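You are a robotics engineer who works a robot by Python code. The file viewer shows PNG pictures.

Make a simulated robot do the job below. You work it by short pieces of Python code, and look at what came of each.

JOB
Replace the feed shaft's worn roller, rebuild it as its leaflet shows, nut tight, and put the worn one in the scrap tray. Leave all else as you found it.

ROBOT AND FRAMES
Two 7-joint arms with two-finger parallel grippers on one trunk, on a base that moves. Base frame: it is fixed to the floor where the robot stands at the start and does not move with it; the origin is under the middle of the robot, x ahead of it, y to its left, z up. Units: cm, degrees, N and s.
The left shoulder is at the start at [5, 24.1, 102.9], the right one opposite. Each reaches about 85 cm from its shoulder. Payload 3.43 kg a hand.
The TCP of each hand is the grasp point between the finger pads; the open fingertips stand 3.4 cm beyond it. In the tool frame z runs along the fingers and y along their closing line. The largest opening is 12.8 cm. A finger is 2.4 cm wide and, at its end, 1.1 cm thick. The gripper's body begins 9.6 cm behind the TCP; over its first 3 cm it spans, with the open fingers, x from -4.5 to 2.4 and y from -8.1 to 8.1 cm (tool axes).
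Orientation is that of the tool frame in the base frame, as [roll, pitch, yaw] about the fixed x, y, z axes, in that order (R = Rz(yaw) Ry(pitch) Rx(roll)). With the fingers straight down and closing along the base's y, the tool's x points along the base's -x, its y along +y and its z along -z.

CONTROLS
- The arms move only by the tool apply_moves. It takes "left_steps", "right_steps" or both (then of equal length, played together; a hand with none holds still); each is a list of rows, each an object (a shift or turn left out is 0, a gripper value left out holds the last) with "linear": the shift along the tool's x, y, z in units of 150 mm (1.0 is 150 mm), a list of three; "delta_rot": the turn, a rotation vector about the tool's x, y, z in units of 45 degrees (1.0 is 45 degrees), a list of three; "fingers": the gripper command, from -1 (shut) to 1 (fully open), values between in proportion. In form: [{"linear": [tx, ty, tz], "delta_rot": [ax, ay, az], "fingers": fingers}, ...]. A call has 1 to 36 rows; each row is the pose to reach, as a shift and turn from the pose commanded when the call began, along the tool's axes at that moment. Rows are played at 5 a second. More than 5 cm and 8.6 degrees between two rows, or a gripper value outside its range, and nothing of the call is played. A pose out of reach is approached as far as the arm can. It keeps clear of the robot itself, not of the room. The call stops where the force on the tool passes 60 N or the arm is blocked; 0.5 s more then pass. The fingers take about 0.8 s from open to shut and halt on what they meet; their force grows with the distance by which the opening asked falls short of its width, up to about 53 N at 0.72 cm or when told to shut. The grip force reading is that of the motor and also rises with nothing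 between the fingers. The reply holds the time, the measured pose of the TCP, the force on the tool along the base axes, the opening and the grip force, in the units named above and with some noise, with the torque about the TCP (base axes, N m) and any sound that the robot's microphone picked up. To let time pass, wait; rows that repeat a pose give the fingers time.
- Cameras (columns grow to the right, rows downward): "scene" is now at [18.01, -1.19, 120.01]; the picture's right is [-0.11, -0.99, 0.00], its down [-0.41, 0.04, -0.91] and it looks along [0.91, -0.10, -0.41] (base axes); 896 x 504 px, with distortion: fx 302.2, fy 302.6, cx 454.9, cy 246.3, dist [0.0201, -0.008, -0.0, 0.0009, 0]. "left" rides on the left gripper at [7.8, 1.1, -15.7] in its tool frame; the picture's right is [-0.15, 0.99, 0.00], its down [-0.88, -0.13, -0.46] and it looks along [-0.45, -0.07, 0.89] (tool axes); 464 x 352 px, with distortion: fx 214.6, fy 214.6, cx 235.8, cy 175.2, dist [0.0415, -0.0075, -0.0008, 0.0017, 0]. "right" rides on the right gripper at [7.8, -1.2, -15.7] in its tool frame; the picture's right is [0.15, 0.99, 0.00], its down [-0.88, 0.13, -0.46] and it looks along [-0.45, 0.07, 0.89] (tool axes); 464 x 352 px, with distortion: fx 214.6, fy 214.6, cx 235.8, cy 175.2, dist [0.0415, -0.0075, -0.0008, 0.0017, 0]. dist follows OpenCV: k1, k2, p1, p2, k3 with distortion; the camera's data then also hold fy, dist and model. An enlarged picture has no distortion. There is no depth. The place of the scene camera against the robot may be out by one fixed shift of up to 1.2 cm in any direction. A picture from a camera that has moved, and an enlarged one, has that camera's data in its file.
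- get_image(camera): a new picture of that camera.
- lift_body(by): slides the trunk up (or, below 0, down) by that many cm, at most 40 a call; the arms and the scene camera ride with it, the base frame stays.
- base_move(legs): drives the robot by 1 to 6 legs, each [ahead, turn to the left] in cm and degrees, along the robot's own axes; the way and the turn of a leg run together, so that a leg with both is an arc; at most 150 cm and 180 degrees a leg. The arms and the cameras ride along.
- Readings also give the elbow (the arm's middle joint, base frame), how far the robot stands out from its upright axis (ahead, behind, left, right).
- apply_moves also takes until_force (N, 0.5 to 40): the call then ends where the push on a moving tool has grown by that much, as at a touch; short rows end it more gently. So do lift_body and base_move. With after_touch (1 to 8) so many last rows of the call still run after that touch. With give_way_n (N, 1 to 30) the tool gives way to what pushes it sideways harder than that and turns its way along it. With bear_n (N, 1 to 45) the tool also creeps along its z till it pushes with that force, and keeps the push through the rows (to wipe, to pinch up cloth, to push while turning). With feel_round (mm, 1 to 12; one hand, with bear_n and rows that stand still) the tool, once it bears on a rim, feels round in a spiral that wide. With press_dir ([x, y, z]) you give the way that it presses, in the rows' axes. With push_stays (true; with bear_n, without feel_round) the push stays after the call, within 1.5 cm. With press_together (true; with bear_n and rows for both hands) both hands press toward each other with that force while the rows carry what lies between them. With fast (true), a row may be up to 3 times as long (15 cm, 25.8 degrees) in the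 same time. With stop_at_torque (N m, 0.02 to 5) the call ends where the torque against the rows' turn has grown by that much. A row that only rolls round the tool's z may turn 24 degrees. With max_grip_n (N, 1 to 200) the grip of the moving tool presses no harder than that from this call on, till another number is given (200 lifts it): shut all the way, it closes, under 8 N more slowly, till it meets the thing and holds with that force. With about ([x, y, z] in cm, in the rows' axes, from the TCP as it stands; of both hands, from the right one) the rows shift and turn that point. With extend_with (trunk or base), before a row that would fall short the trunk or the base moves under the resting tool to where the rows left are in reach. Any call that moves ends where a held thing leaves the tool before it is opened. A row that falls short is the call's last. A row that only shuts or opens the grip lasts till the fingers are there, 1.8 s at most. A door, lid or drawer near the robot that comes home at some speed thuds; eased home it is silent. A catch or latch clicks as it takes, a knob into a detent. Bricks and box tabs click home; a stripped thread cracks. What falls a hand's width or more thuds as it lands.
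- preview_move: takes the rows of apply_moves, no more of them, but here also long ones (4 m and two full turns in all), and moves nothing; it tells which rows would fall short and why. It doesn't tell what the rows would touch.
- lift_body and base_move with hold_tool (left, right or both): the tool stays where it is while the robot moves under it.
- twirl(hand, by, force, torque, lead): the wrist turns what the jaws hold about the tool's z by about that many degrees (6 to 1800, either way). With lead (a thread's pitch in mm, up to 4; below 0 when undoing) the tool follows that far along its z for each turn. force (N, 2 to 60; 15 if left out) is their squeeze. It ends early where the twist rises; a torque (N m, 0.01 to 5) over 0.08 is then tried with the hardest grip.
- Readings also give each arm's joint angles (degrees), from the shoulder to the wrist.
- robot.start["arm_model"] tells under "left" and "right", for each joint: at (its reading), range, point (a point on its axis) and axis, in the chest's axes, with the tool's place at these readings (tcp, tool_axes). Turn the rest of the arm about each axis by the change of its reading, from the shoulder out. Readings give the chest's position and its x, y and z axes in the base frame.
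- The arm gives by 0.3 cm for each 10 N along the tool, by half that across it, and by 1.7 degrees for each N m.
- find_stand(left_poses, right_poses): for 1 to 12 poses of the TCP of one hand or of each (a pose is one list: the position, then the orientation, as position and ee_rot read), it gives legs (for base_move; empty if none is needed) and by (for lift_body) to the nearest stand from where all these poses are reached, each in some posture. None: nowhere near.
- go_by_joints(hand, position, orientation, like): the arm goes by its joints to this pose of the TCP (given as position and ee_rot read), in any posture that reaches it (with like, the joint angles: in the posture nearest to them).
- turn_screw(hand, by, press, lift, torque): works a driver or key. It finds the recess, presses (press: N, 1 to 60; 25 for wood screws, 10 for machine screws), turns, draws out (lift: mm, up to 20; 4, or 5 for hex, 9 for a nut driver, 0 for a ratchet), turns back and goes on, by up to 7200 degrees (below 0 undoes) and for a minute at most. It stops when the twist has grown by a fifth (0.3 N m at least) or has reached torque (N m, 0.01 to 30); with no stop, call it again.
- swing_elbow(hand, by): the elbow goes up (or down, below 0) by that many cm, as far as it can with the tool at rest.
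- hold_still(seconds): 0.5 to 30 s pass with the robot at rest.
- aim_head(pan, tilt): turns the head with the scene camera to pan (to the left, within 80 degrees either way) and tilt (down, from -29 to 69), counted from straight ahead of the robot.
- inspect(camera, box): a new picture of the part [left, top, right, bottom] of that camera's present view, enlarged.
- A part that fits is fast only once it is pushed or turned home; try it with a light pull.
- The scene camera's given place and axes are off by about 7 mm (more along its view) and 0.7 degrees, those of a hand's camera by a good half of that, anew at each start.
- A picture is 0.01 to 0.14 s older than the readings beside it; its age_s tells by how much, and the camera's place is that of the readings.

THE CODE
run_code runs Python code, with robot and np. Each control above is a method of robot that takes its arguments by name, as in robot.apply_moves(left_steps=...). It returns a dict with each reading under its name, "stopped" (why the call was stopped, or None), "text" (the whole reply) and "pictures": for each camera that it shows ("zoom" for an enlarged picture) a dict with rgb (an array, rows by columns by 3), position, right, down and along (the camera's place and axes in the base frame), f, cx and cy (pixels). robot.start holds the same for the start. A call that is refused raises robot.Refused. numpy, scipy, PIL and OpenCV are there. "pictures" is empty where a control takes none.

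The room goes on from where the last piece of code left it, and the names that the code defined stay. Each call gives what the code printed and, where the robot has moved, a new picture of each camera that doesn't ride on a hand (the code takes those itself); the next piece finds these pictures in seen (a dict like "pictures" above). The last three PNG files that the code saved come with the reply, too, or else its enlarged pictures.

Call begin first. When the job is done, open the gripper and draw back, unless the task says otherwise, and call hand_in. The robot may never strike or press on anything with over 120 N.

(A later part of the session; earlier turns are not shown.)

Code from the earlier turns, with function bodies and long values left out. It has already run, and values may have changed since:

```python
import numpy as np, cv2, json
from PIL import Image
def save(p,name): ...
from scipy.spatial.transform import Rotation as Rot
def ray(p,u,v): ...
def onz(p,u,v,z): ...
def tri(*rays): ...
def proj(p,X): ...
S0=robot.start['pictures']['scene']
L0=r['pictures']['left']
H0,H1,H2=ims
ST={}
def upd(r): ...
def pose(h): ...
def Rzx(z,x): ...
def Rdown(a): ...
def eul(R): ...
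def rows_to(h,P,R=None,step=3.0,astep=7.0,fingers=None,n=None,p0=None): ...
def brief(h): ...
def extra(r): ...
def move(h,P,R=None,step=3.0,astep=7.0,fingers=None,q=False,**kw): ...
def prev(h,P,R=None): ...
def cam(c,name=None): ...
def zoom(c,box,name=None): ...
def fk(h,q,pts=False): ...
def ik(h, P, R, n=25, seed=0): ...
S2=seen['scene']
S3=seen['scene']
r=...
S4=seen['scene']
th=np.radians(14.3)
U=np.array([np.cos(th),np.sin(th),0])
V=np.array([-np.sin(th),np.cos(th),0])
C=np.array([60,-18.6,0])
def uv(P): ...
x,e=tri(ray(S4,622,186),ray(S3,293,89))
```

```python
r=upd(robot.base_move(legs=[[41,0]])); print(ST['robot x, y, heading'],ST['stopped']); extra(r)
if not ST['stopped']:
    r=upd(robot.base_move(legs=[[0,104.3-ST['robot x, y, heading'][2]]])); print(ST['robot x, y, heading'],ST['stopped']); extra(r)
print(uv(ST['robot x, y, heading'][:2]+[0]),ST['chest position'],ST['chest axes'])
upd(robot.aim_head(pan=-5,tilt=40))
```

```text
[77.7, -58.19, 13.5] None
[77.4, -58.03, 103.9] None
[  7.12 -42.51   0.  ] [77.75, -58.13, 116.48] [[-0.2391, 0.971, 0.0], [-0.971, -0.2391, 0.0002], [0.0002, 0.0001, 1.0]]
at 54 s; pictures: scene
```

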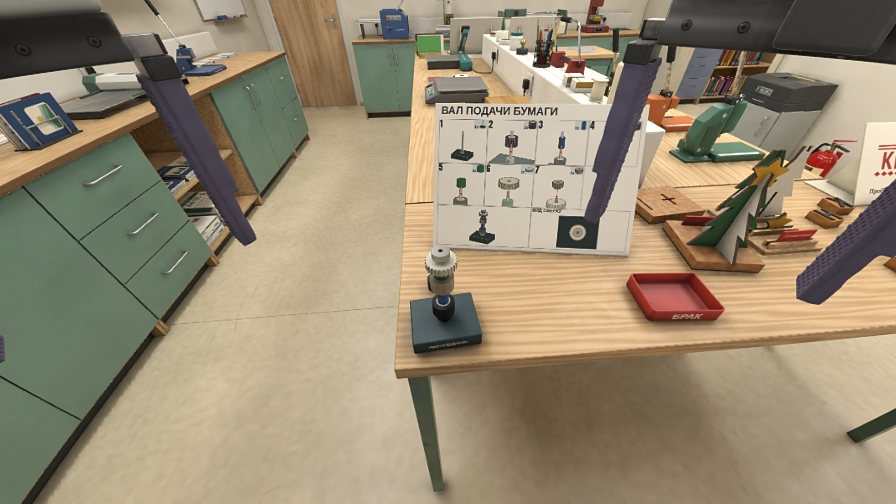

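```python
O=np.array([77.75,-58.13,0]); RW=Rot.from_euler('z',103.83,degrees=True)
def toW(P): return RW.inv().apply(np.array(P,float)-O)
def toB(P): return RW.apply(np.array(P,float))+O
def camW(p):
    q=dict(p); q['position']=toW(p['position'])
    for k in('right','down','along'): q[k]=RW.inv().apply(np.array(p[k],float))
    return q
def pose(h):
    return toW(ST[h+'_position']),RW.inv()*Rot.from_euler('xyz',ST[h+'_ee_rot'],degrees=True)
def force(h): return RW.inv().apply(np.array(ST[h+'_ft_force'],float))
def torque(h): return RW.inv().apply(np.array(ST[h+'_torque'],float))
def brief(h):
    p,R=pose(h); M=R.as_matrix()
    print(h,'t',ST['clock'],'p',p,'z',np.round(M[:,2],3).tolist(),'az %.1f'%np.degrees(np.arctan2(M[1,0],M[0,0])),'F',np.round(force(h),1),'T',torque(h),'w',ST[h+'_width'],'g',ST[h+'_grasp_force'],'stop',ST['stopped'])
def cam(c,name=None):
    p=robot.get_image(camera=c)['pictures'][c]
    if name: save(p,name)
    return camW(p)
def zoom(c,box,name=None):
    p=robot.inspect(camera=c,box=[int(round(b)) for b in box])['pictures']['zoom']
    if name: save(p,name)
    return camW(p)
def zat(c,X,w,name=None,p=None):
    p=p or cam(c); u,v=proj(p,X); Hh,Ww=p['rgb'].shape[:2]; hh=w*Hh/Ww
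    u=np.clip(u,w/2,Ww-w/2); v=np.clip(v,hh/2,Hh-hh/2)
    return zoom(c,[u-w/2,v-hh/2,u+w/2,v+hh/2],name)
brief('right');brief('left')
move('right',[36,-32,118],Rdown(-45))
z1=zoom('scene',[430,112,650,212],'a.png')
z2=zoom('scene',[450,200,610,260],'b.png')
z3=zoom('scene',[350,240,540,360],'c.png')
```

```text
right t 54.2 p [ 34.11 -20.02 118.03] z [0.001, 0.001, -1.0] az -44.9 F [-0.6  0.8 -0.2] T [-0.01  0.06 -0.01] w 12.79 g 0.0 stop None
left t 54.2 p [ 34.14  20.06 117.93] z [0.001, 0.004, -1.0] az 44.8 F [-0.6 -0.6  0.1] T [-0.01  0.   -0.02] w 12.78 g 0.1 stop None
right t 55.7 p [ 36.08 -31.92 118.16] z [0.001, 0.006, -1.0] az -44.8 F [-0.3 -0.1  0.1] T [-0.05 -0.01 -0.01] w 12.79 g 0.1 stop None
  >> right joints allow a turn about the tool's z of: [90.0, -260.0]
at 56 s; pictures: scene, a.png, b.png, c.png
```

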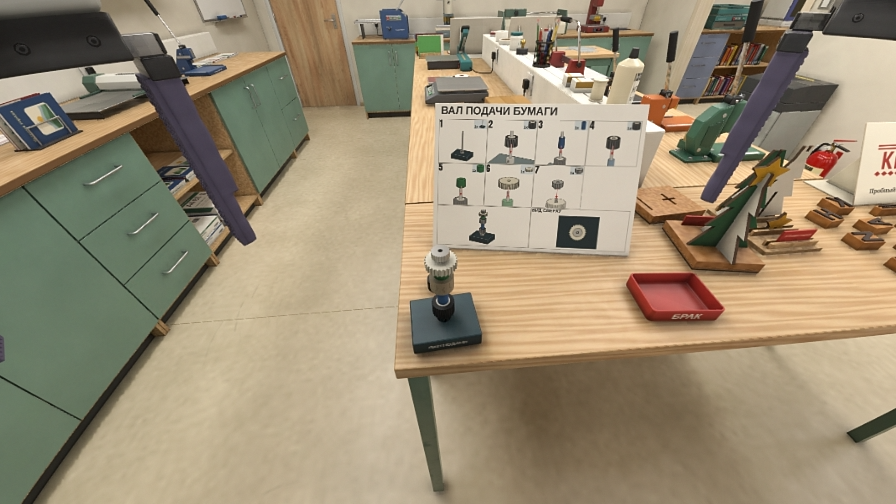

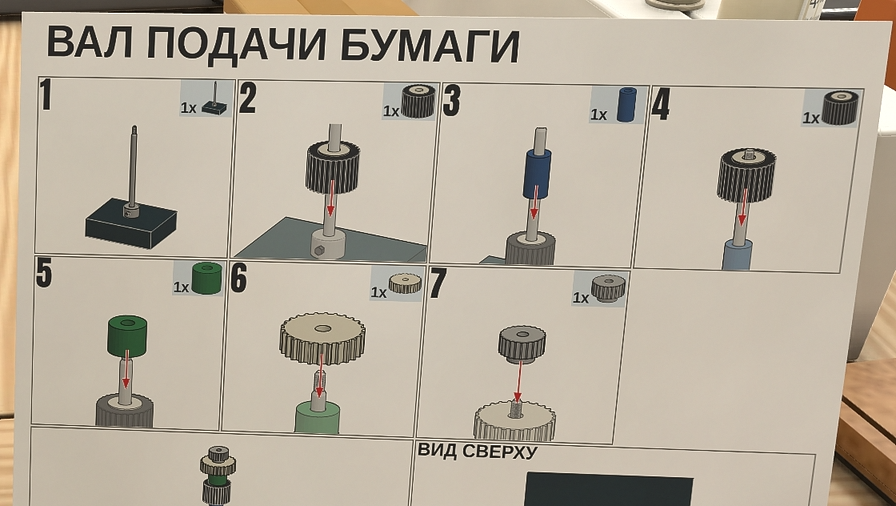

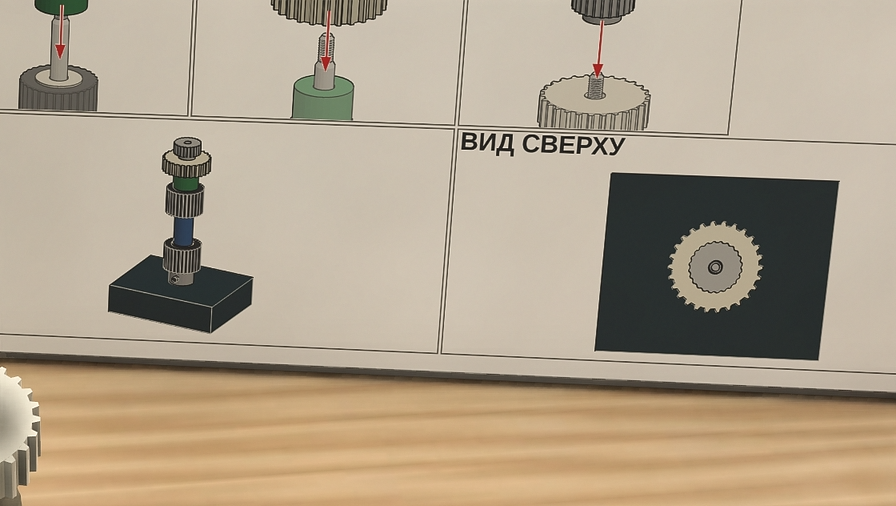

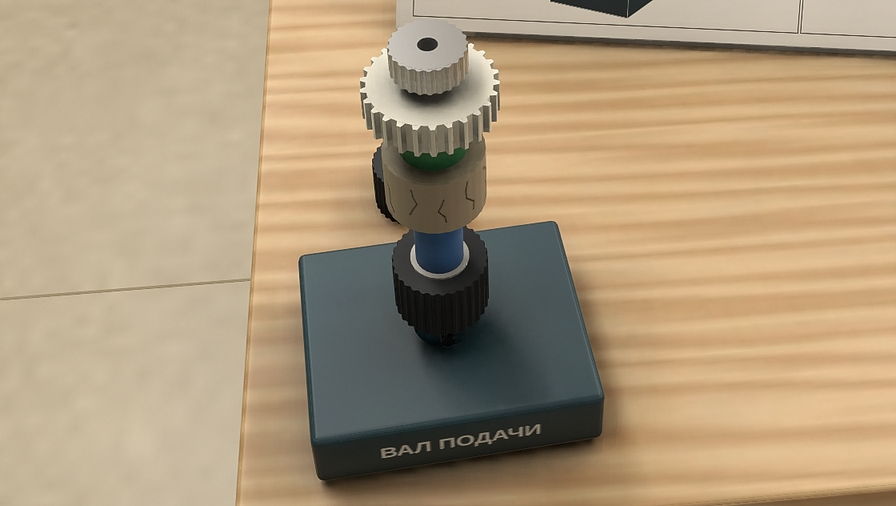

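```python
Z0=z3
print(onz(Z0,427,44,104.0))
move('left',[34,30,116],Rdown(45))
move('right',[49,0,113],Rdown(-90))
views=[]
for i,az in enumerate((-90,0,90)):
    move('right',[49,0,112],Rdown(az))
    upd(robot.hold_still(seconds=0.5))
    z=zat('right',[49,0,101],110,f'v{i}.png'); views.append(z); print(z['position'],proj(z,[49,0,104]))
```

```text
[ 47.85  -1.47 104.  ]
left t 56.9 p [ 33.89  30.03 115.94] z [0.001, 0.001, -1.0] az 44.8 F [0.7 0.2 0.5] T [ 0.   -0.02 -0.01] w 12.78 g 0.1 stop None
  >> left joints allow a turn about the tool's z of: [270.0, -80.0]
right t 59.8 p [ 48.83  -0.12 112.32] z [-0.003, -0.007, -1.0] az -89.9 F [0.6 0.5 1.1] T [ 0.03 -0.01  0.03] w 12.79 g 0.1 stop None
  >> right joints allow a turn about the tool's z of: [40.0, -320.0]
right t 60.4 p [ 49.17   0.2  112.25] z [-0.003, 0.003, -1.0] az -89.9 F [-0.4  0.2 -0.4] T [ 0.04 -0.02  0.  ] w 12.79 g 0.0 stop None
  >> right joints allow a turn about the tool's z of: [40.0, -320.0]
[ 50.47  -7.69 127.86] [231.32 207.2 ]
right t 64.0 p [ 48.94  -0.16 112.01] z [0.007, 0.002, -1.0] az -0.2 F [-0.4 -0.2  0. ] T [-0.02  0.01  0.01] w 12.79 g 0.0 stop None
  >> right joints allow a turn about the tool's z of: [130.0, -230.0]
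[ 56.7    0.91 127.81] [230.52 208.34]
right t 67.5 p [ 49.09  -0.07 112.1 ] z [-0.002, 0.002, -1.0] az 90.4 F [ 0.3 -0.3  0.1] T [0.01 0.03 0.05] w 12.79 g 0.2 stop None
  >> right joints allow a turn about the tool's z of: [220.0, -140.0]
[ 47.79   7.76 127.78] [232.7  207.45]
at 68 s; pictures: scene, v0.png, v1.png, v2.png
```

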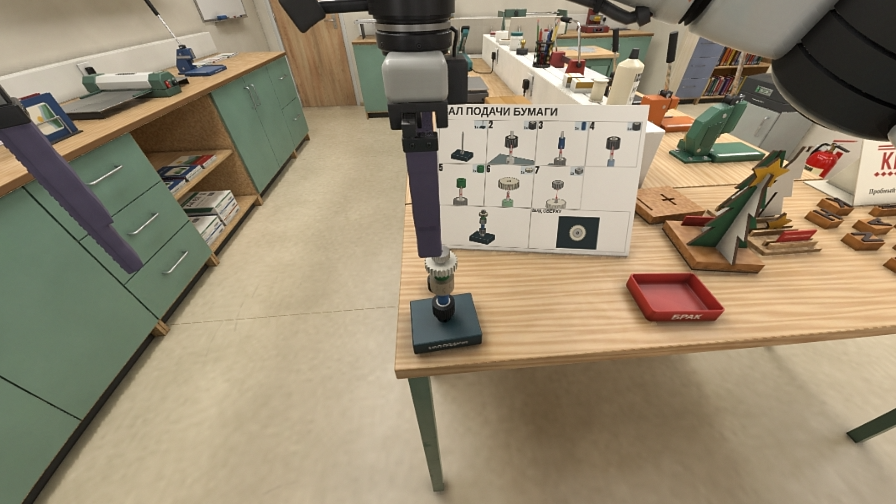

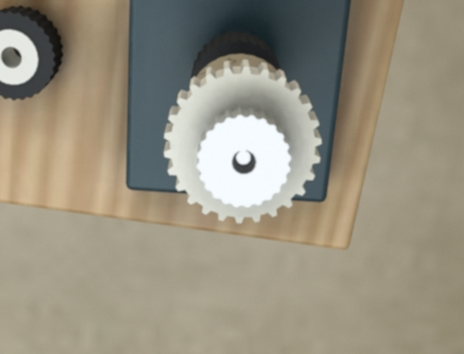

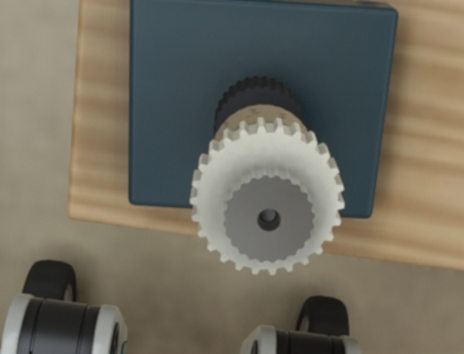

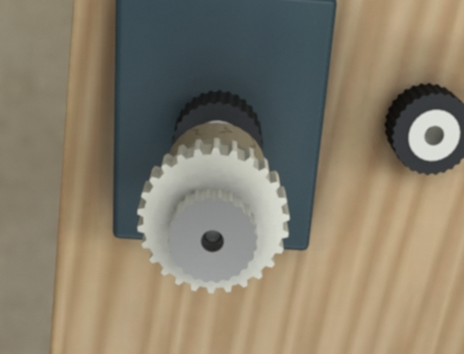

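```python
pts=[(244,161.5),(269,219.5),(212,240.5)]
x,e=tri(*[ray(z,*p) for z,p in zip(views,pts)]); print('nut top',x,e)
x2,e=tri(*[ray(z,*p) for z,p in zip(views,pts)],ray(Z0,427,44)); print('nut top w scene',x2,e)
print('roller',tri(ray(views[0],11,57),ray(views[2],434,135)))
print('table corner',tri(ray(views[0],349,247),ray(views[1],68,218)))
print('block corner',tri(ray(views[0],326,199),ray(views[1],129,203)),tri(ray(views[1],372,217),ray(Z0,604,397)))
for zz in (103,103.5,104,104.5):
    print(zz,[onz(z,*p,zz)[:2] for z,p in zip(views,pts)])
print('f',views[0]['f'])
for i in range(4):
    upd(robot.hold_still(seconds=0.5)); p=cam('right'); print(pose('right')[0],ST['right_ee_rot'],p['position'],np.round(p['along'],4).tolist(),ST['right_joint angles'])
```

```text
nut top [ 48.7   -1.16 103.54] [0.13, 0.04, 0.11]
nut top w scene [ 48.67  -1.26 103.35] [0.2, 0.12, 0.07, 0.23]
roller (array([57.82, -0.29, 89.42]), [0.13, 0.13])
table corner (array([41.91,  6.84, 86.57]), [0.11, 0.11])
block corner (array([43.95,  3.83, 89.29]), [0.1, 0.1]) (array([44.52, -7.24, 88.67]), [0.29, 0.29])
103 [array([48.79, -1.03]), array([48.5 , -1.17]), array([48.61, -1.4 ])]
103.5 [array([48.82, -1.16]), array([48.66, -1.13]), array([48.59, -1.21])]
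104 [array([48.86, -1.3 ]), array([48.83, -1.09]), array([48.58, -1.03])]
104.5 [array([48.89, -1.43]), array([48.99, -1.05]), array([48.56, -0.84])]
f 908.0
[ 49.1   -0.06 112.11] [-179.8, -0.1, -166.1] [ 47.78   7.76 127.79] [0.0685, -0.4501, -0.8903] [112.9, 5.1, -89.0, 64.6, -70.2, 102.2, -28.4]
[ 49.1   -0.06 112.11] [-179.8, -0.1, -166.1] [ 47.78   7.76 127.79] [0.0685, -0.4501, -0.8903] [112.9, 5.1, -89.0, 64.6, -70.2, 102.2, -28.4]
[ 49.1   -0.06 112.11] [-179.8, -0.1, -166.1] [ 47.79   7.76 127.79] [0.0684, -0.4501, -0.8903] [112.9, 5.1, -89.0, 64.6, -70.2, 102.2, -28.4]
[ 49.1   -0.06 112.11] [-179.8, -0.1, -166.1] [ 47.79   7.76 127.79] [0.0683, -0.4501, -0.8903] [112.9, 5.2, -89.0, 64.6, -70.2, 102.2, -28.4]
at 70 s; pictures: scene
```

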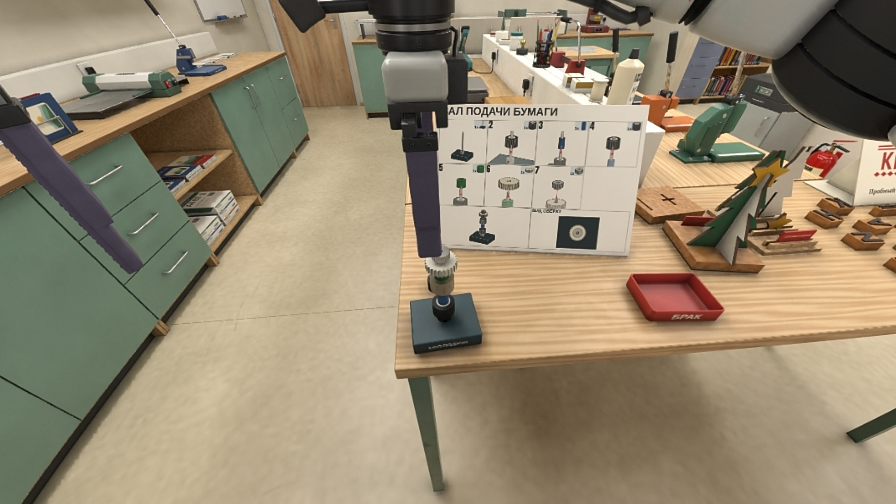

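```python
SH=np.array([48.71,-1.18])
H=ST['chest position'][2]
RL=Rzx([0,-1,0],[0,0,1])
o=ik('left',np.array([48,16,98-H]),RL,n=12)
print([(round(a),np.round(q).astype(int).tolist(),np.round(e).astype(int).tolist()) for a,q,e in o[:4]])
print(ST['left_joint angles'])
prev('left',[46,20,102],RL)
RL2=Rzx([0.3,-1,0],[0,0,1])
o=ik('left',np.array([44,16,98-H]),RL2,n=12)
print([(round(a),np.round(q).astype(int).tolist(),np.round(e).astype(int).tolist()) for a,q,e in o[:4]])
```

```text
[(44, [40, 52, -48, 80, -26, 71, -96], [19, 47, -15]), (40, [33, 46, -35, 80, -36, 75, -90], [19, 46, -18]), (29, [26, 33, -12, 80, 125, -86, 101], [18, 41, -23]), (6, [90, 53, -127, 80, -158, -70, 51], [25, 48, -1])]
[144.0, 62.5, -108.7, 112.2, -56.2, 108.4, 95.9]
every row is in reach
[(38, [3, 31, 4, 106, 116, -69, 109], [8, 40, -26]), (38, [25, 68, -47, 106, -10, 43, -109], [12, 52, -11]), (38, [16, 65, -35, 106, -20, 44, -102], [11, 52, -13]), (38, [5, 51, -14, 106, -42, 52, -85], [9, 48, -20])]
at 70 s; pictures: scene
```

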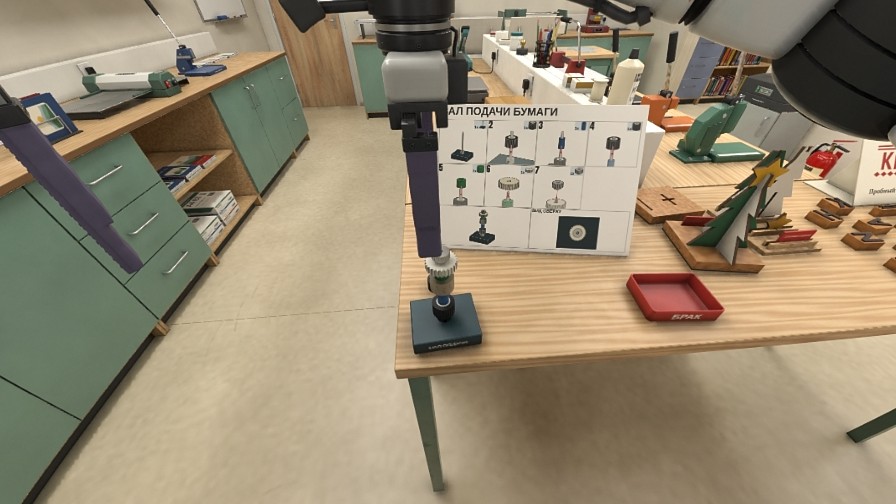

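```python
move('left',[44,26,104],RL)
move('left',[47.5,15,96],RL)
print(ST['left_joint angles'])
move('right',[SH[0],SH[1],110],Rdown(0))
pl=cam('left','a.png')
ZL=zat('left',[SH[0],SH[1],99],150,'b.png')
```

```text
left t 75.1 p [ 44.06  26.05 104.19] z [0.001, -1.0, 0.007] az 105.8 F [-0.7  1.3 -1.9] T [-0.11 -0.02 -0.01] w 12.78 g 0.1 stop None
  >> left joints allow a turn about the tool's z of: [60.0, -290.0]
left t 76.6 p [47.63 15.15 95.91] z [0.003, -1.0, -0.002] az -24.3 F [-1.   0.  -0.6] T [-0.01 -0.01 -0.03] w 12.78 g 0.1 stop None
  >> left joints allow a turn about the tool's z of: [50.0, -310.0]
[82.3, 53.0, -119.2, 79.2, 18.4, 68.2, -128.4]
right t 79.6 p [ 48.75  -1.02 110.09] z [0.0, 0.0, -1.0] az -0.0 F [-0.3 -0.1 -0.4] T [ 0.01 -0.01  0.01] w 12.79 g 0.1 stop None
  >> right joints allow a turn about the tool's z of: [130.0, -230.0]
at 80 s; pictures: scene, a.png, b.png
```

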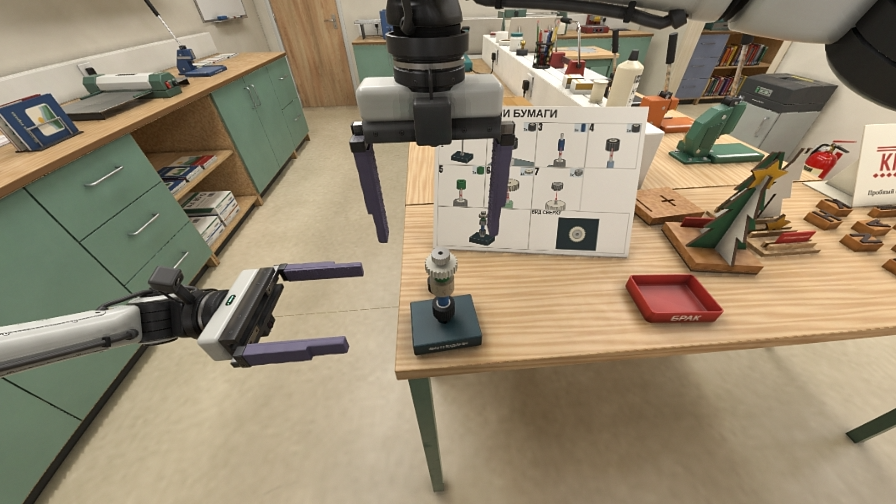

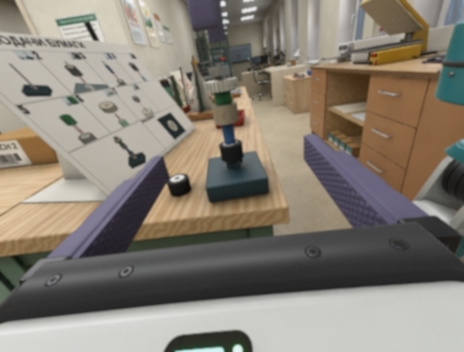

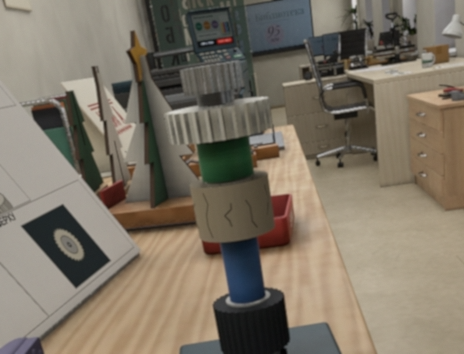

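```python
def grip(h,w=None,f=None,n=1,q=False,**kw):
    if f is None: f=w/6.4-1
    r=upd(robot.apply_moves(**{h+'_steps':[dict(fingers=float(np.clip(f,-1,1)))]*n},**kw))
    if not q: brief(h)
    return r
def ortho(p,X,ha,w,hgt,s=80,va=(0,0,1),grid=True):
    # plane through X, horizontal axis ha, vertical axis va
    X=np.array(X,float);ha=np.array(ha,float);va=np.array(va,float)
    a=(np.arange(int(w*s))-w*s/2)/s; b=(hgt*s/2-np.arange(int(hgt*s)))/s
    P=X+a[None,:,None]*ha+b[:,None,None]*va-p['position']
    d=P@p['along']; u=(P@p['right'])/d*p['f']+p['cx']; v=(P@p['down'])/d*p.get('fy',p['f'])+p['cy']
    im=cv2.remap(p['rgb'],u.astype(np.float32),v.astype(np.float32),cv2.INTER_CUBIC)
    if grid:
        h0=X@ha; v0=X@va; ih=np.argmax(np.abs(ha)); iv=np.argmax(np.abs(va))
        for k in np.arange(np.ceil((v0-hgt/2)*2)/2,v0+hgt/2,0.5):
            y=int(round(hgt*s/2-(k-v0)*s)); L=22 if k%1==0 else 10
            cv2.line(im,(0,y),(L,y),(255,0,0),1); cv2.line(im,(im.shape[1]-L,y),(im.shape[1],y),(255,0,0),1)
            if k%1==0: cv2.putText(im,'%g'%(k*va[iv]),(25,y+4),0,0.42,(255,255,0),1)
        for k in np.arange(np.ceil((h0-w/2)*2)/2,h0+w/2,0.5):
            x=int(round(w*s/2+(k-h0)*s)); L=22 if k%1==0 else 10
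            cv2.line(im,(x,0),(x,L),(255,0,0),1); cv2.line(im,(x,im.shape[0]-L),(x,im.shape[0]),(255,0,0),1)
            if k%1==0: cv2.putText(im,'%g'%(k*ha[ih]),(x-8,36),0,0.42,(255,255,0),1)
    return im
def side(z,w=7,hgt=7,s=80,xy=None,cams=('left','scene'),name='a.png',zw=None):
    xy=SH if xy is None else xy; X=[xy[0],xy[1],z]; out=[]; ps=[]
    for c in cams:
        p=cam(c); d=abs((np.array(X)-p['position'])@p['along']); Hh,Ww=p['rgb'].shape[:2]
        ww=zw or max(Ww/6, p['f']/d*max(w,hgt*Ww/Hh*(1 if c=='left' else 0.8))*1.2)
        zp=zat(c,X,ww,p=p); ps.append(zp)
        out.append(ortho(zp,X,(-1,0,0) if c=='left' else (0,-1,0),w,hgt,s))
    Image.fromarray(np.hstack(out)).save(name); return ps
grip('right',f=-1,max_grip_n=15)
move('right',[SH[0],SH[1],108.6],Rdown(0))
ps=side(103,7,8,name='a.png')
ps=side(96,8,12,s=60,name='b.png')
```

```text
right t 85.1 p [ 48.74  -1.02 110.09] z [-0.0, -0.002, -1.0] az -0.0 F [-0.1  0.5 -0.8] T [-0.01  0.    0.03] w 5.14 g 0.2 stop None
right t 85.9 p [ 48.72  -1.15 108.35] z [-0.0, -0.002, -1.0] az -0.0 F [-0.5 -0.4 -0.4] T [-0.03 -0.    0.  ] w 4.08 g 0.0 stop None
  >> right joints allow a turn about the tool's z of: [130.0, -230.0]
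at 87 s; pictures: scene, a.png, b.png
```

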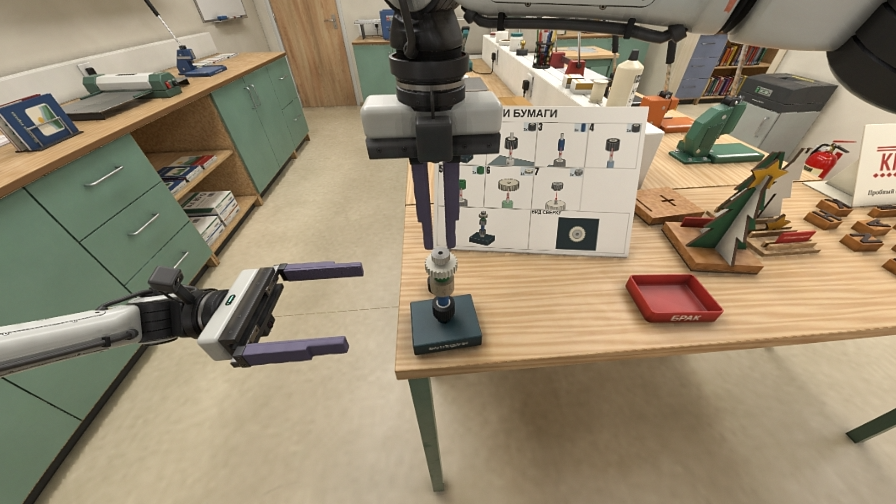

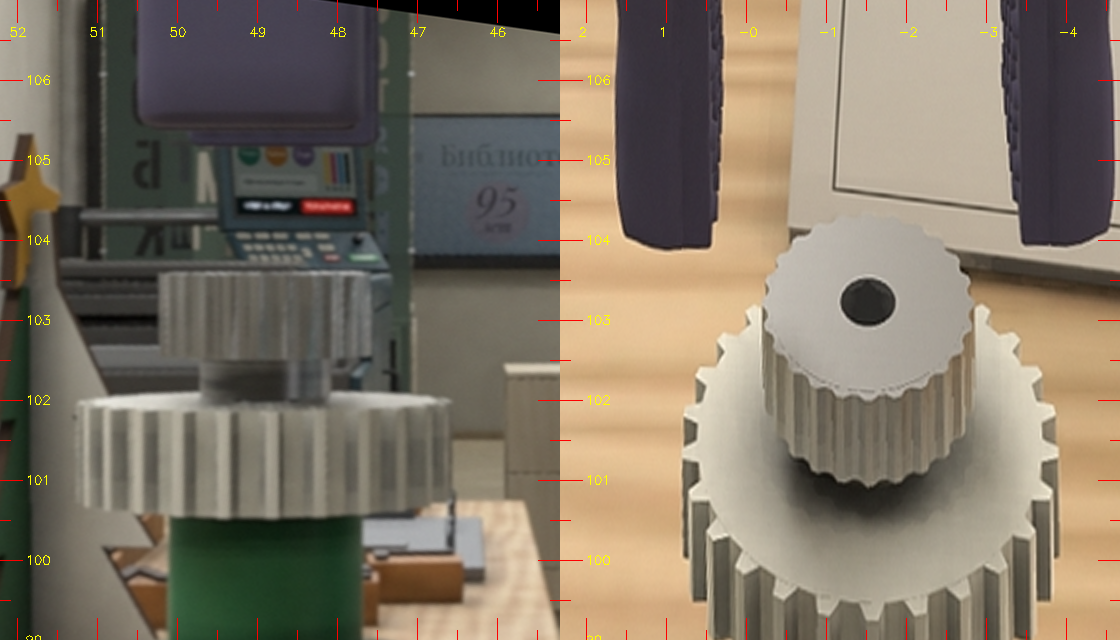

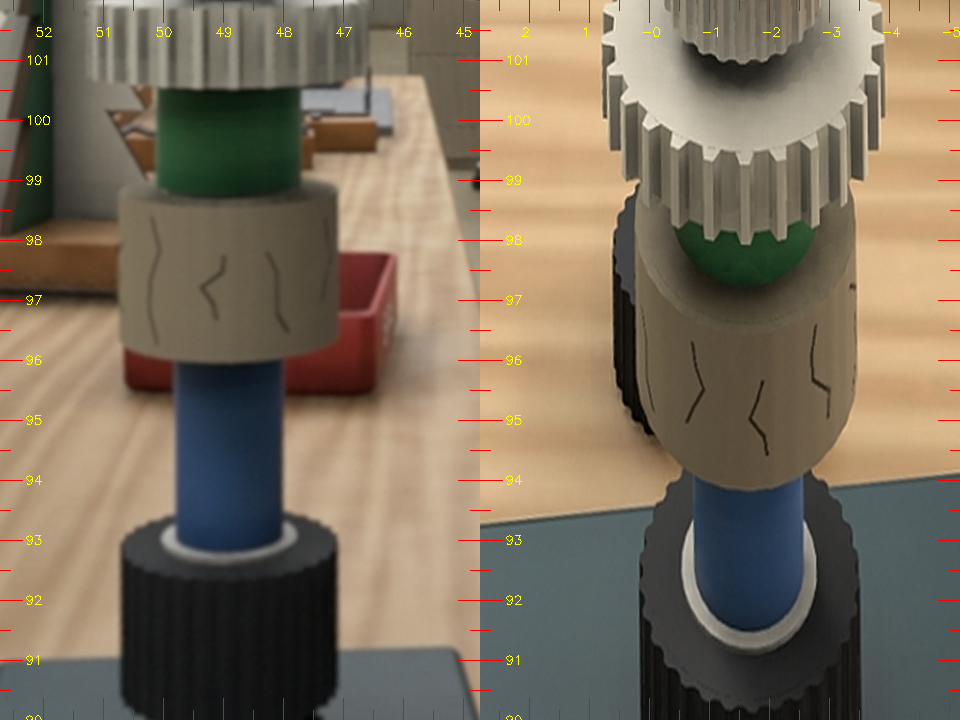

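```python
def still(s=0.5): return upd(robot.hold_still(seconds=s))
def err(h,P,R):
    p,R0=pose(h); return np.array(P)-p,(R*R0.inv()).as_rotvec(degrees=True)
def fine(h,P,R,tol=0.035,atol=0.25,n=4,v=False,**kw):
    for i in range(n):
        e,a=err(h,P,R)
        if v: print('  e',e,a)
        if np.linalg.norm(e)<tol and np.linalg.norm(a)<atol: break
        rows=rows_to(h,P,R,1.0,4); rows=rows+[rows[-1]]*2
        r=upd(robot.apply_moves(**{h+'_steps':rows},**kw))
        if r['stopped']: break
    brief(h)
still(); brief('right')
fine('right',[SH[0],SH[1],108.6],Rdown(0),v=True)
still(); brief('right')
r=grip('right',f=-1); print(r['text'][-300:])
ps=side(103,7,8,name='a.png')
```

```text
right t 88.6 p [ 48.75  -1.18 108.36] z [-0.0, -0.002, -1.0] az -0.0 F [0.7 0.3 0.1] T [0.05 0.02 0.03] w 0.01 g 9.5 stop None
  e [-0.04 -0.    0.24] [ 0.1  -0.    0.03]
  e [-0.06  0.06 -0.08] [ 0.1  -0.    0.03]
  e [ 0.12 -0.06 -0.13] [ 0.1  -0.    0.03]
  e [-0.03  0.11  0.05] [ 0.1  -0.    0.03]
right t 91.4 p [ 48.68  -1.26 108.54] z [-0.0, -0.002, -1.0] az -0.0 F [-0.1  0.4  0.1] T [ 0.03 -0.05  0.01] w 0.01 g 9.9 stop None
right t 91.9 p [ 48.67  -1.25 108.54] z [-0.0, -0.002, -1.0] az -0.0 F [ 0.3  0.1 -0.6] T [0.03 0.02 0.04] w 0.01 g 10.4 stop None
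right t 92.2 p [ 48.68  -1.25 108.55] z [-0.0, -0.002, -1.0] az -0.0 F [-0.6 -0.1 -0.2] T [ 0.05 -0.01  0.01] w 0.01 g 10.2 stop None
e tool's z of: [130.0, -230.0]
trunk travel left (down, up): [-34.0, 6.1]
robot x, y, heading: [77.39, -58.03, 103.9]
stands out: [58.7, 28.0, 54.6, 33.4]
chest position: [77.6, -58.08, 116.9]
chest axes: [[-0.2393, 0.9709, 0.0], [-0.9709, -0.2393, 0.0], [0.0, 0.0, 1.0]]
head pan, tilt: [-5.0, 40.1]
at 92 s; pictures: scene, a.png
```

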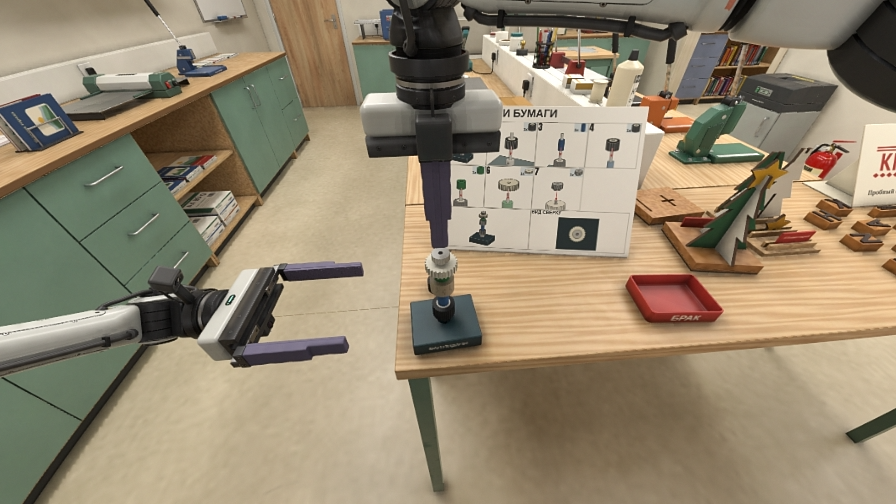

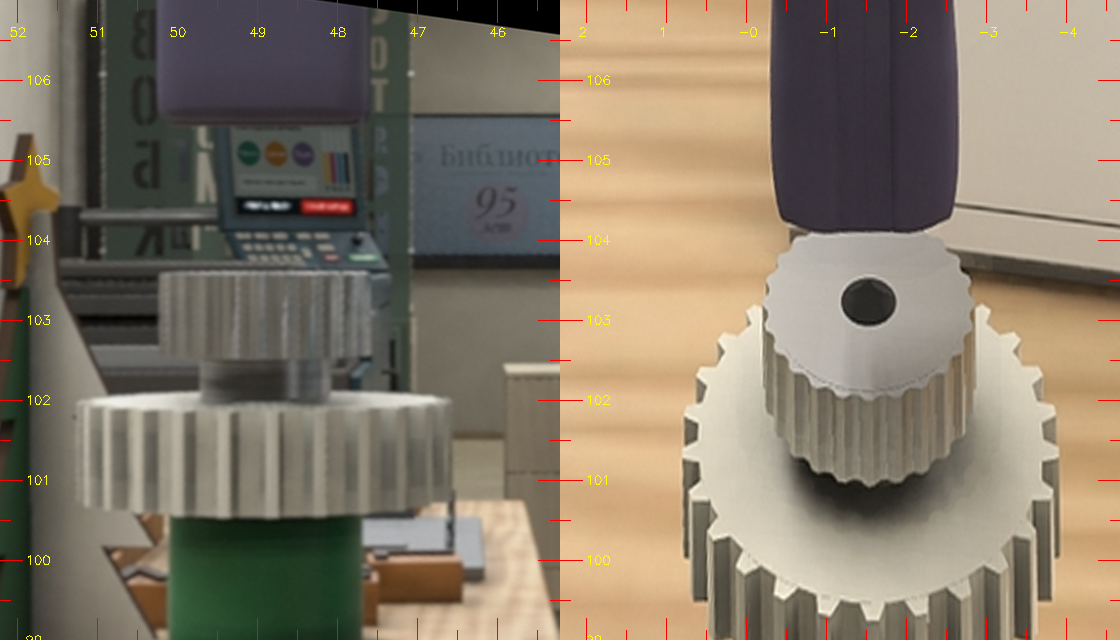

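```python
SH=np.array([48.71,-1.21])
grip('right',w=4.2,max_grip_n=200)
move('right',[SH[0],SH[1],105.45],Rdown(0),step=1.0,until_force=6)
fine('right',[SH[0],SH[1],105.45],Rdown(0),tol=0.06)
still(1); brief('right'); F0=force('right')
ps=side(103,7,8,name='a.png')
BL0=zoom('scene',[380,270,520,370],'c.png')
grip('right',f=-1,max_grip_n=10); still(1.0); still(1.0); brief('right')
ps=side(103,7,8,name='b.png')
```

```text
right t 93.2 p [ 48.71  -1.2  108.76] z [0.002, 0.005, -1.0] az 0.4 F [-0.1  0.3  0.4] T [ 0.03 -0.01  0.  ] w 4.25 g 0.0 stop None
right t 94.9 p [ 48.71  -1.07 105.22] z [0.0, 0.002, -1.0] az -0.0 F [ 0.7  0.2 -0.2] T [ 0.02 -0.01  0.04] w 4.25 g 0.1 stop None
  >> right joints allow a turn about the tool's z of: [130.0, -240.0]
right t 97.7 p [ 48.85  -1.32 105.54] z [-0.0, 0.002, -1.0] az 0.1 F [ 0.7 -1.2 -0.5] T [ 0.02 -0.   -0.02] w 4.25 g 0.2 stop None
right t 98.7 p [ 48.84  -1.3  105.54] z [-0.0, 0.002, -1.0] az 0.1 F [-0.4  0.4  0.5] T [-0.    0.02  0.02] w 4.25 g 0.0 stop None
right t 100.9 p [ 48.78  -1.16 105.5 ] z [0.0, 0.003, -1.0] az -0.2 F [-0.2 -0.   0.6] T [ 0.04  0.02 -0.03] w 2.48 g 12.9 stop None
right t 102.9 p [ 48.78  -1.16 105.5 ] z [0.0, 0.003, -1.0] az -0.2 F [-0.   1.1  0.7] T [-0.03 -0.02 -0.01] w 2.48 g 13.2 stop None
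at 103 s; pictures: scene, a.png, c.png, b.png
```

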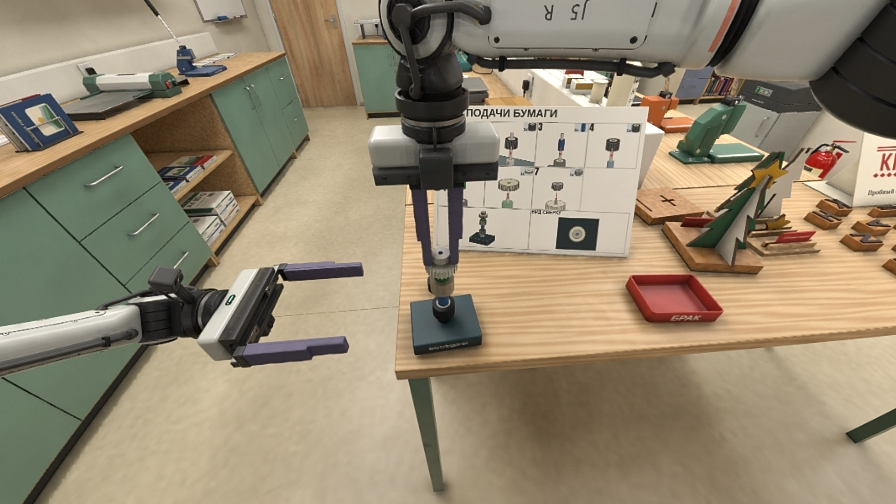

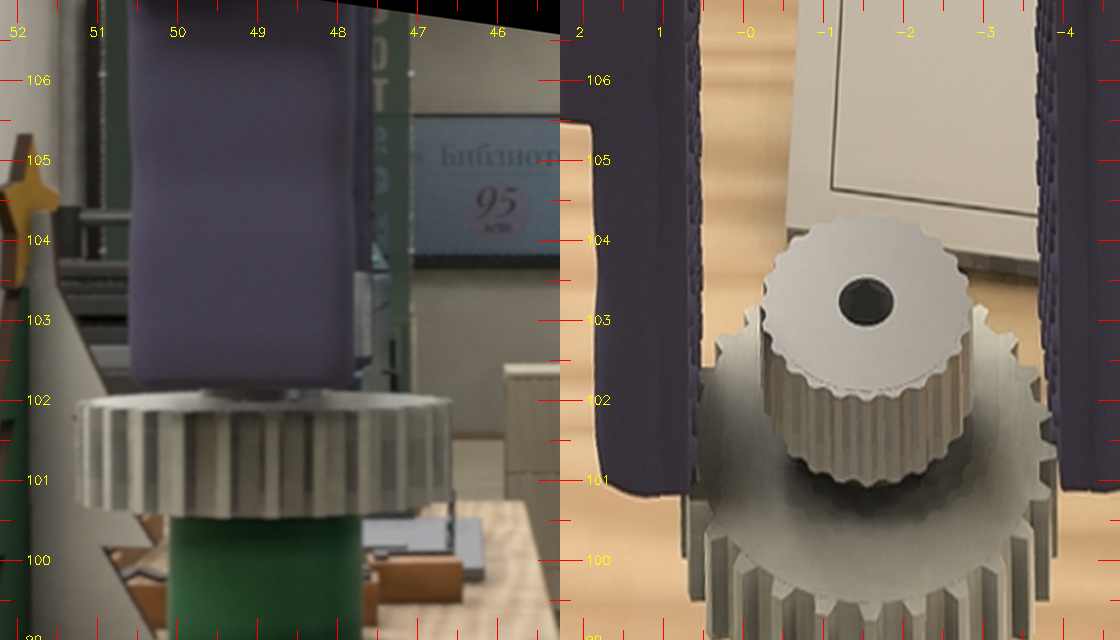

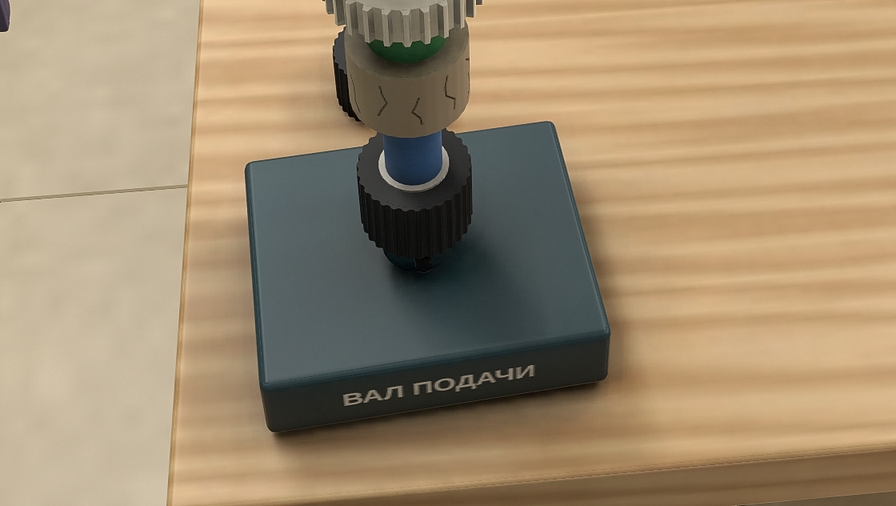

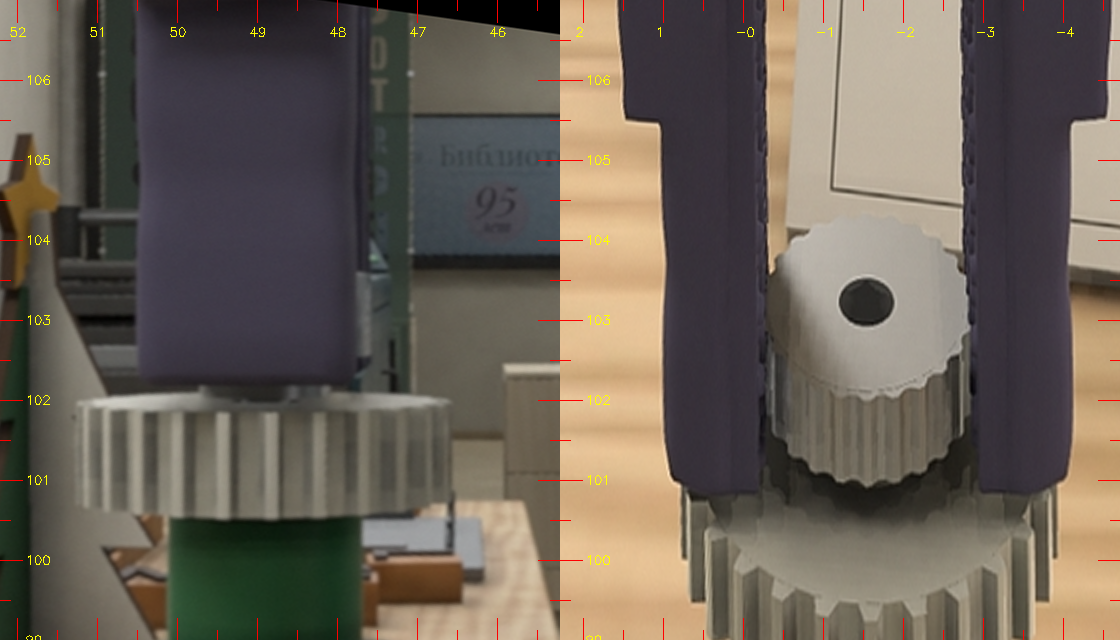

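```python
SH=np.array([48.71,-1.17])
def Rz(a): return Rdown(a)
grip('right',w=4.2,q=True)
move('right',[SH[0],SH[1],106.0],Rdown(-90),astep=8)
fine('right',[SH[0],SH[1],105.5],Rdown(-90),tol=0.08)
still(1); brief('right')
grip('right',f=-1,max_grip_n=10,q=True); still(1.0); still(1.5); brief('right')
ps=side(103,7,8,name='b.png')
RN=zat('right',[SH[0],SH[1],103],80,'c.png'); print(proj(RN,[SH[0],SH[1],103.27]))
```

```text
right t 106.7 p [ 48.8   -1.16 106.08] z [-0.003, -0.005, -1.0] az -89.8 F [-0.1  0.  -0.2] T [-0.02 -0.04 -0.03] w 4.14 g 0.1 stop None
  >> right joints allow a turn about the tool's z of: [40.0, -320.0]
right t 108.1 p [ 48.7   -1.22 105.47] z [-0.002, 0.002, -1.0] az -90.0 F [-0.  -0.5  0.2] T [0.01 0.02 0.  ] w 4.14 g 0.1 stop None
right t 109.1 p [ 48.71  -1.23 105.47] z [-0.002, 0.002, -1.0] az -90.0 F [-0.1  0.1  0. ] T [-0.   -0.01 -0.01] w 4.14 g 0.0 stop None
right t 113.4 p [ 48.75  -1.23 105.48] z [0.005, 0.003, -1.0] az -90.1 F [1.4 1.  0.5] T [-0.01  0.01  0.  ] w 2.45 g 11.2 stop None
[231.89 182.57]
at 113 s; pictures: scene, b.png, c.png
```

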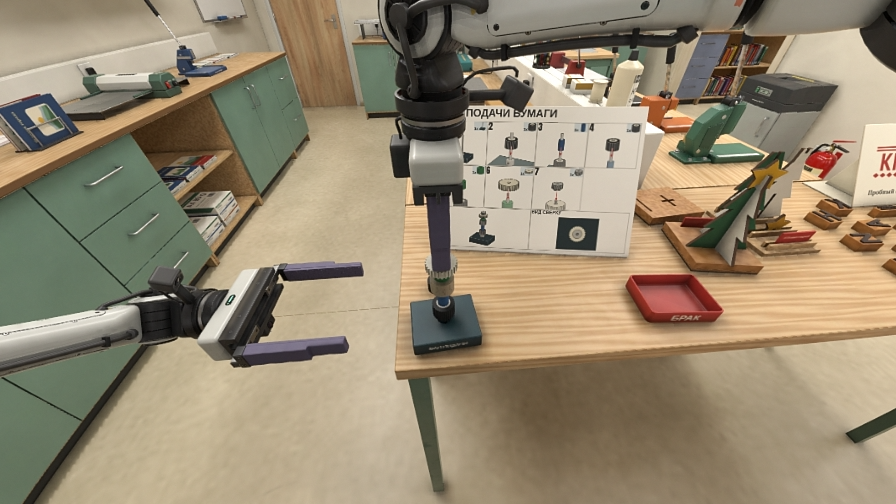

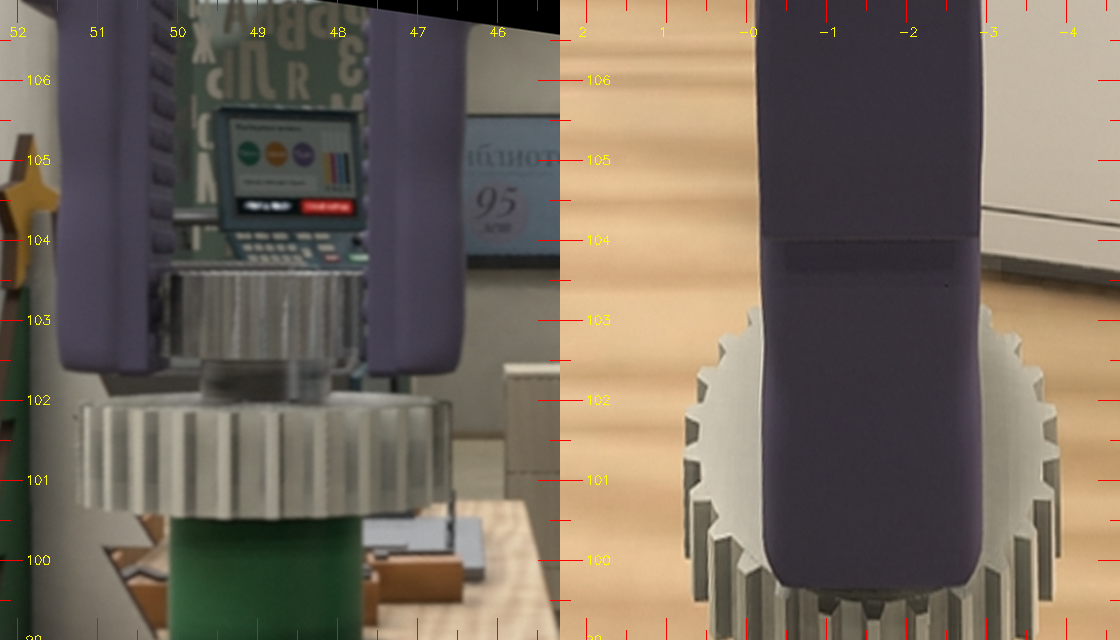

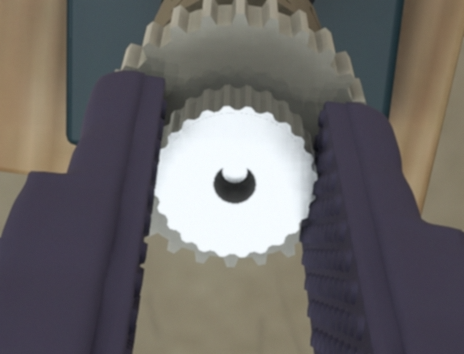

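```python
SH=np.array([48.76,-1.17])
grip('right',f=-1,max_grip_n=40,n=2); still(1); brief('right')
def roll(h,deg,n,dz=0,hold=0,**kw):
    rows=[dict(linear=[0,0,dz*i/n/15],delta_rot=[0,0,deg*i/n/45]) for i in range(1,n+1)]
    rows+= [rows[-1]]*hold
    r=upd(robot.apply_moves(**{h+'_steps':rows},**kw)); brief(h); extra(r); return r
for i in range(4):
    r=roll('right',-3,2,hold=2,stop_at_torque=0.8)
    if r['stopped']: break
BL1=zoom('scene',[380,270,520,370],'c.png')
zat('right',[SH[0],SH[1],103],80,'b.png');
```

```text
right t 114.1 p [ 48.75  -1.23 105.48] z [0.005, 0.003, -1.0] az -90.1 F [ 0.7  0.1 -0.2] T [ 0.    0.01 -0.02] w 2.39 g 34.2 stop None
right t 115.1 p [ 48.75  -1.23 105.48] z [0.005, 0.003, -1.0] az -90.1 F [ 0.5 -0.5  0. ] T [-0.    0.03  0.03] w 2.39 g 34.8 stop None
right t 116.0 p [ 48.75  -1.16 105.51] z [0.007, 0.004, -1.0] az -87.8 F [ 2.2 -0.5 -0.2] T [ 0.01  0.01 -0.26] w 2.39 g 34.7 stop None
  >> right joints allow a turn about the tool's z of: [40.0, -320.0]
right t 117.0 p [ 48.76  -1.18 105.51] z [0.005, 0.006, -1.0] az -84.4 F [ 2.4 -0.1  1.7] T [-0.01 -0.12 -0.13] w 2.4 g 35.3 stop None
  >> right joints allow a turn about the tool's z of: [50.0, -320.0]
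right t 118.0 p [ 48.76  -1.19 105.51] z [0.005, 0.003, -1.0] az -81.1 F [2.7 0.4 0.5] T [-0.02  0.06 -0.03] w 2.39 g 34.3 stop None
  >> right joints allow a turn about the tool's z of: [50.0, -320.0]
right t 118.9 p [ 48.77  -1.16 105.5 ] z [0.003, 0.004, -1.0] az -78.2 F [ 0.8  0.  -0.1] T [ 0.    0.01 -0.08] w 2.41 g 34.2 stop None
  >> right joints allow a turn about the tool's z of: [50.0, -310.0]
at 119 s; pictures: scene, c.png, b.png
```

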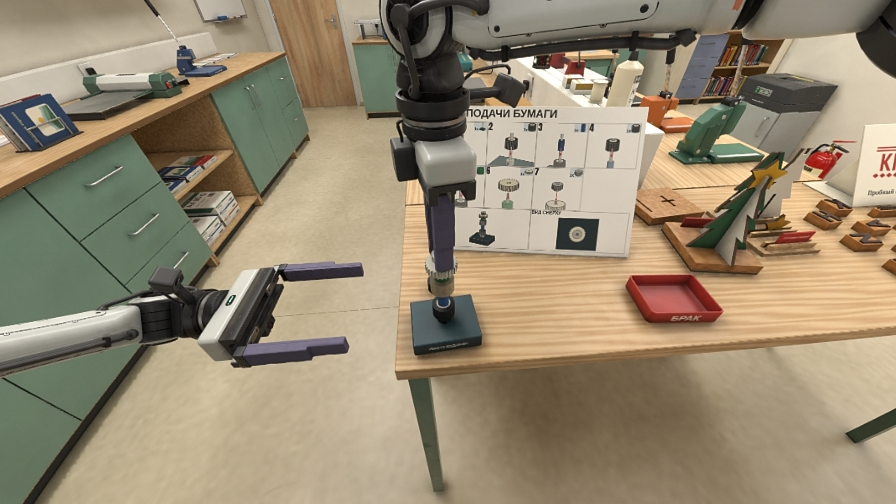

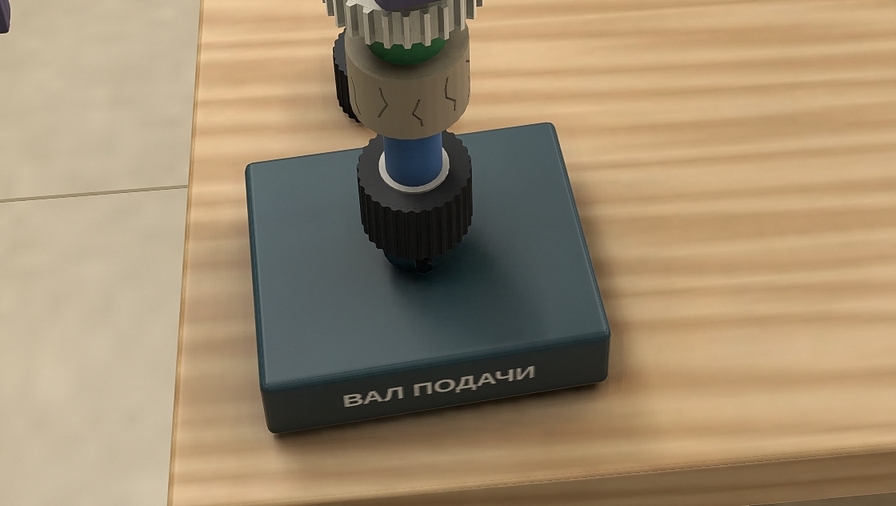

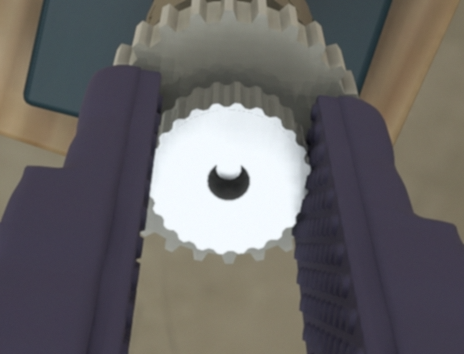

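```python
r=upd(robot.twirl(hand='right',by=-360,force=15,lead=-1.0)); brief('right'); extra(r)
ps=side(103,7,8,name='b.png')
```

```text
right t 148.2 p [ 48.58  -1.27 105.58] z [0.006, -0.002, -1.0] az 100.6 F [ 0.9 -0.2  0.2] T [ 0.01 -0.04  0.01] w 3.8 g 0.2 stop None
  >> fingers rolled: -360.0
  >> strokes: 4
at 148 s; pictures: scene, b.png
```

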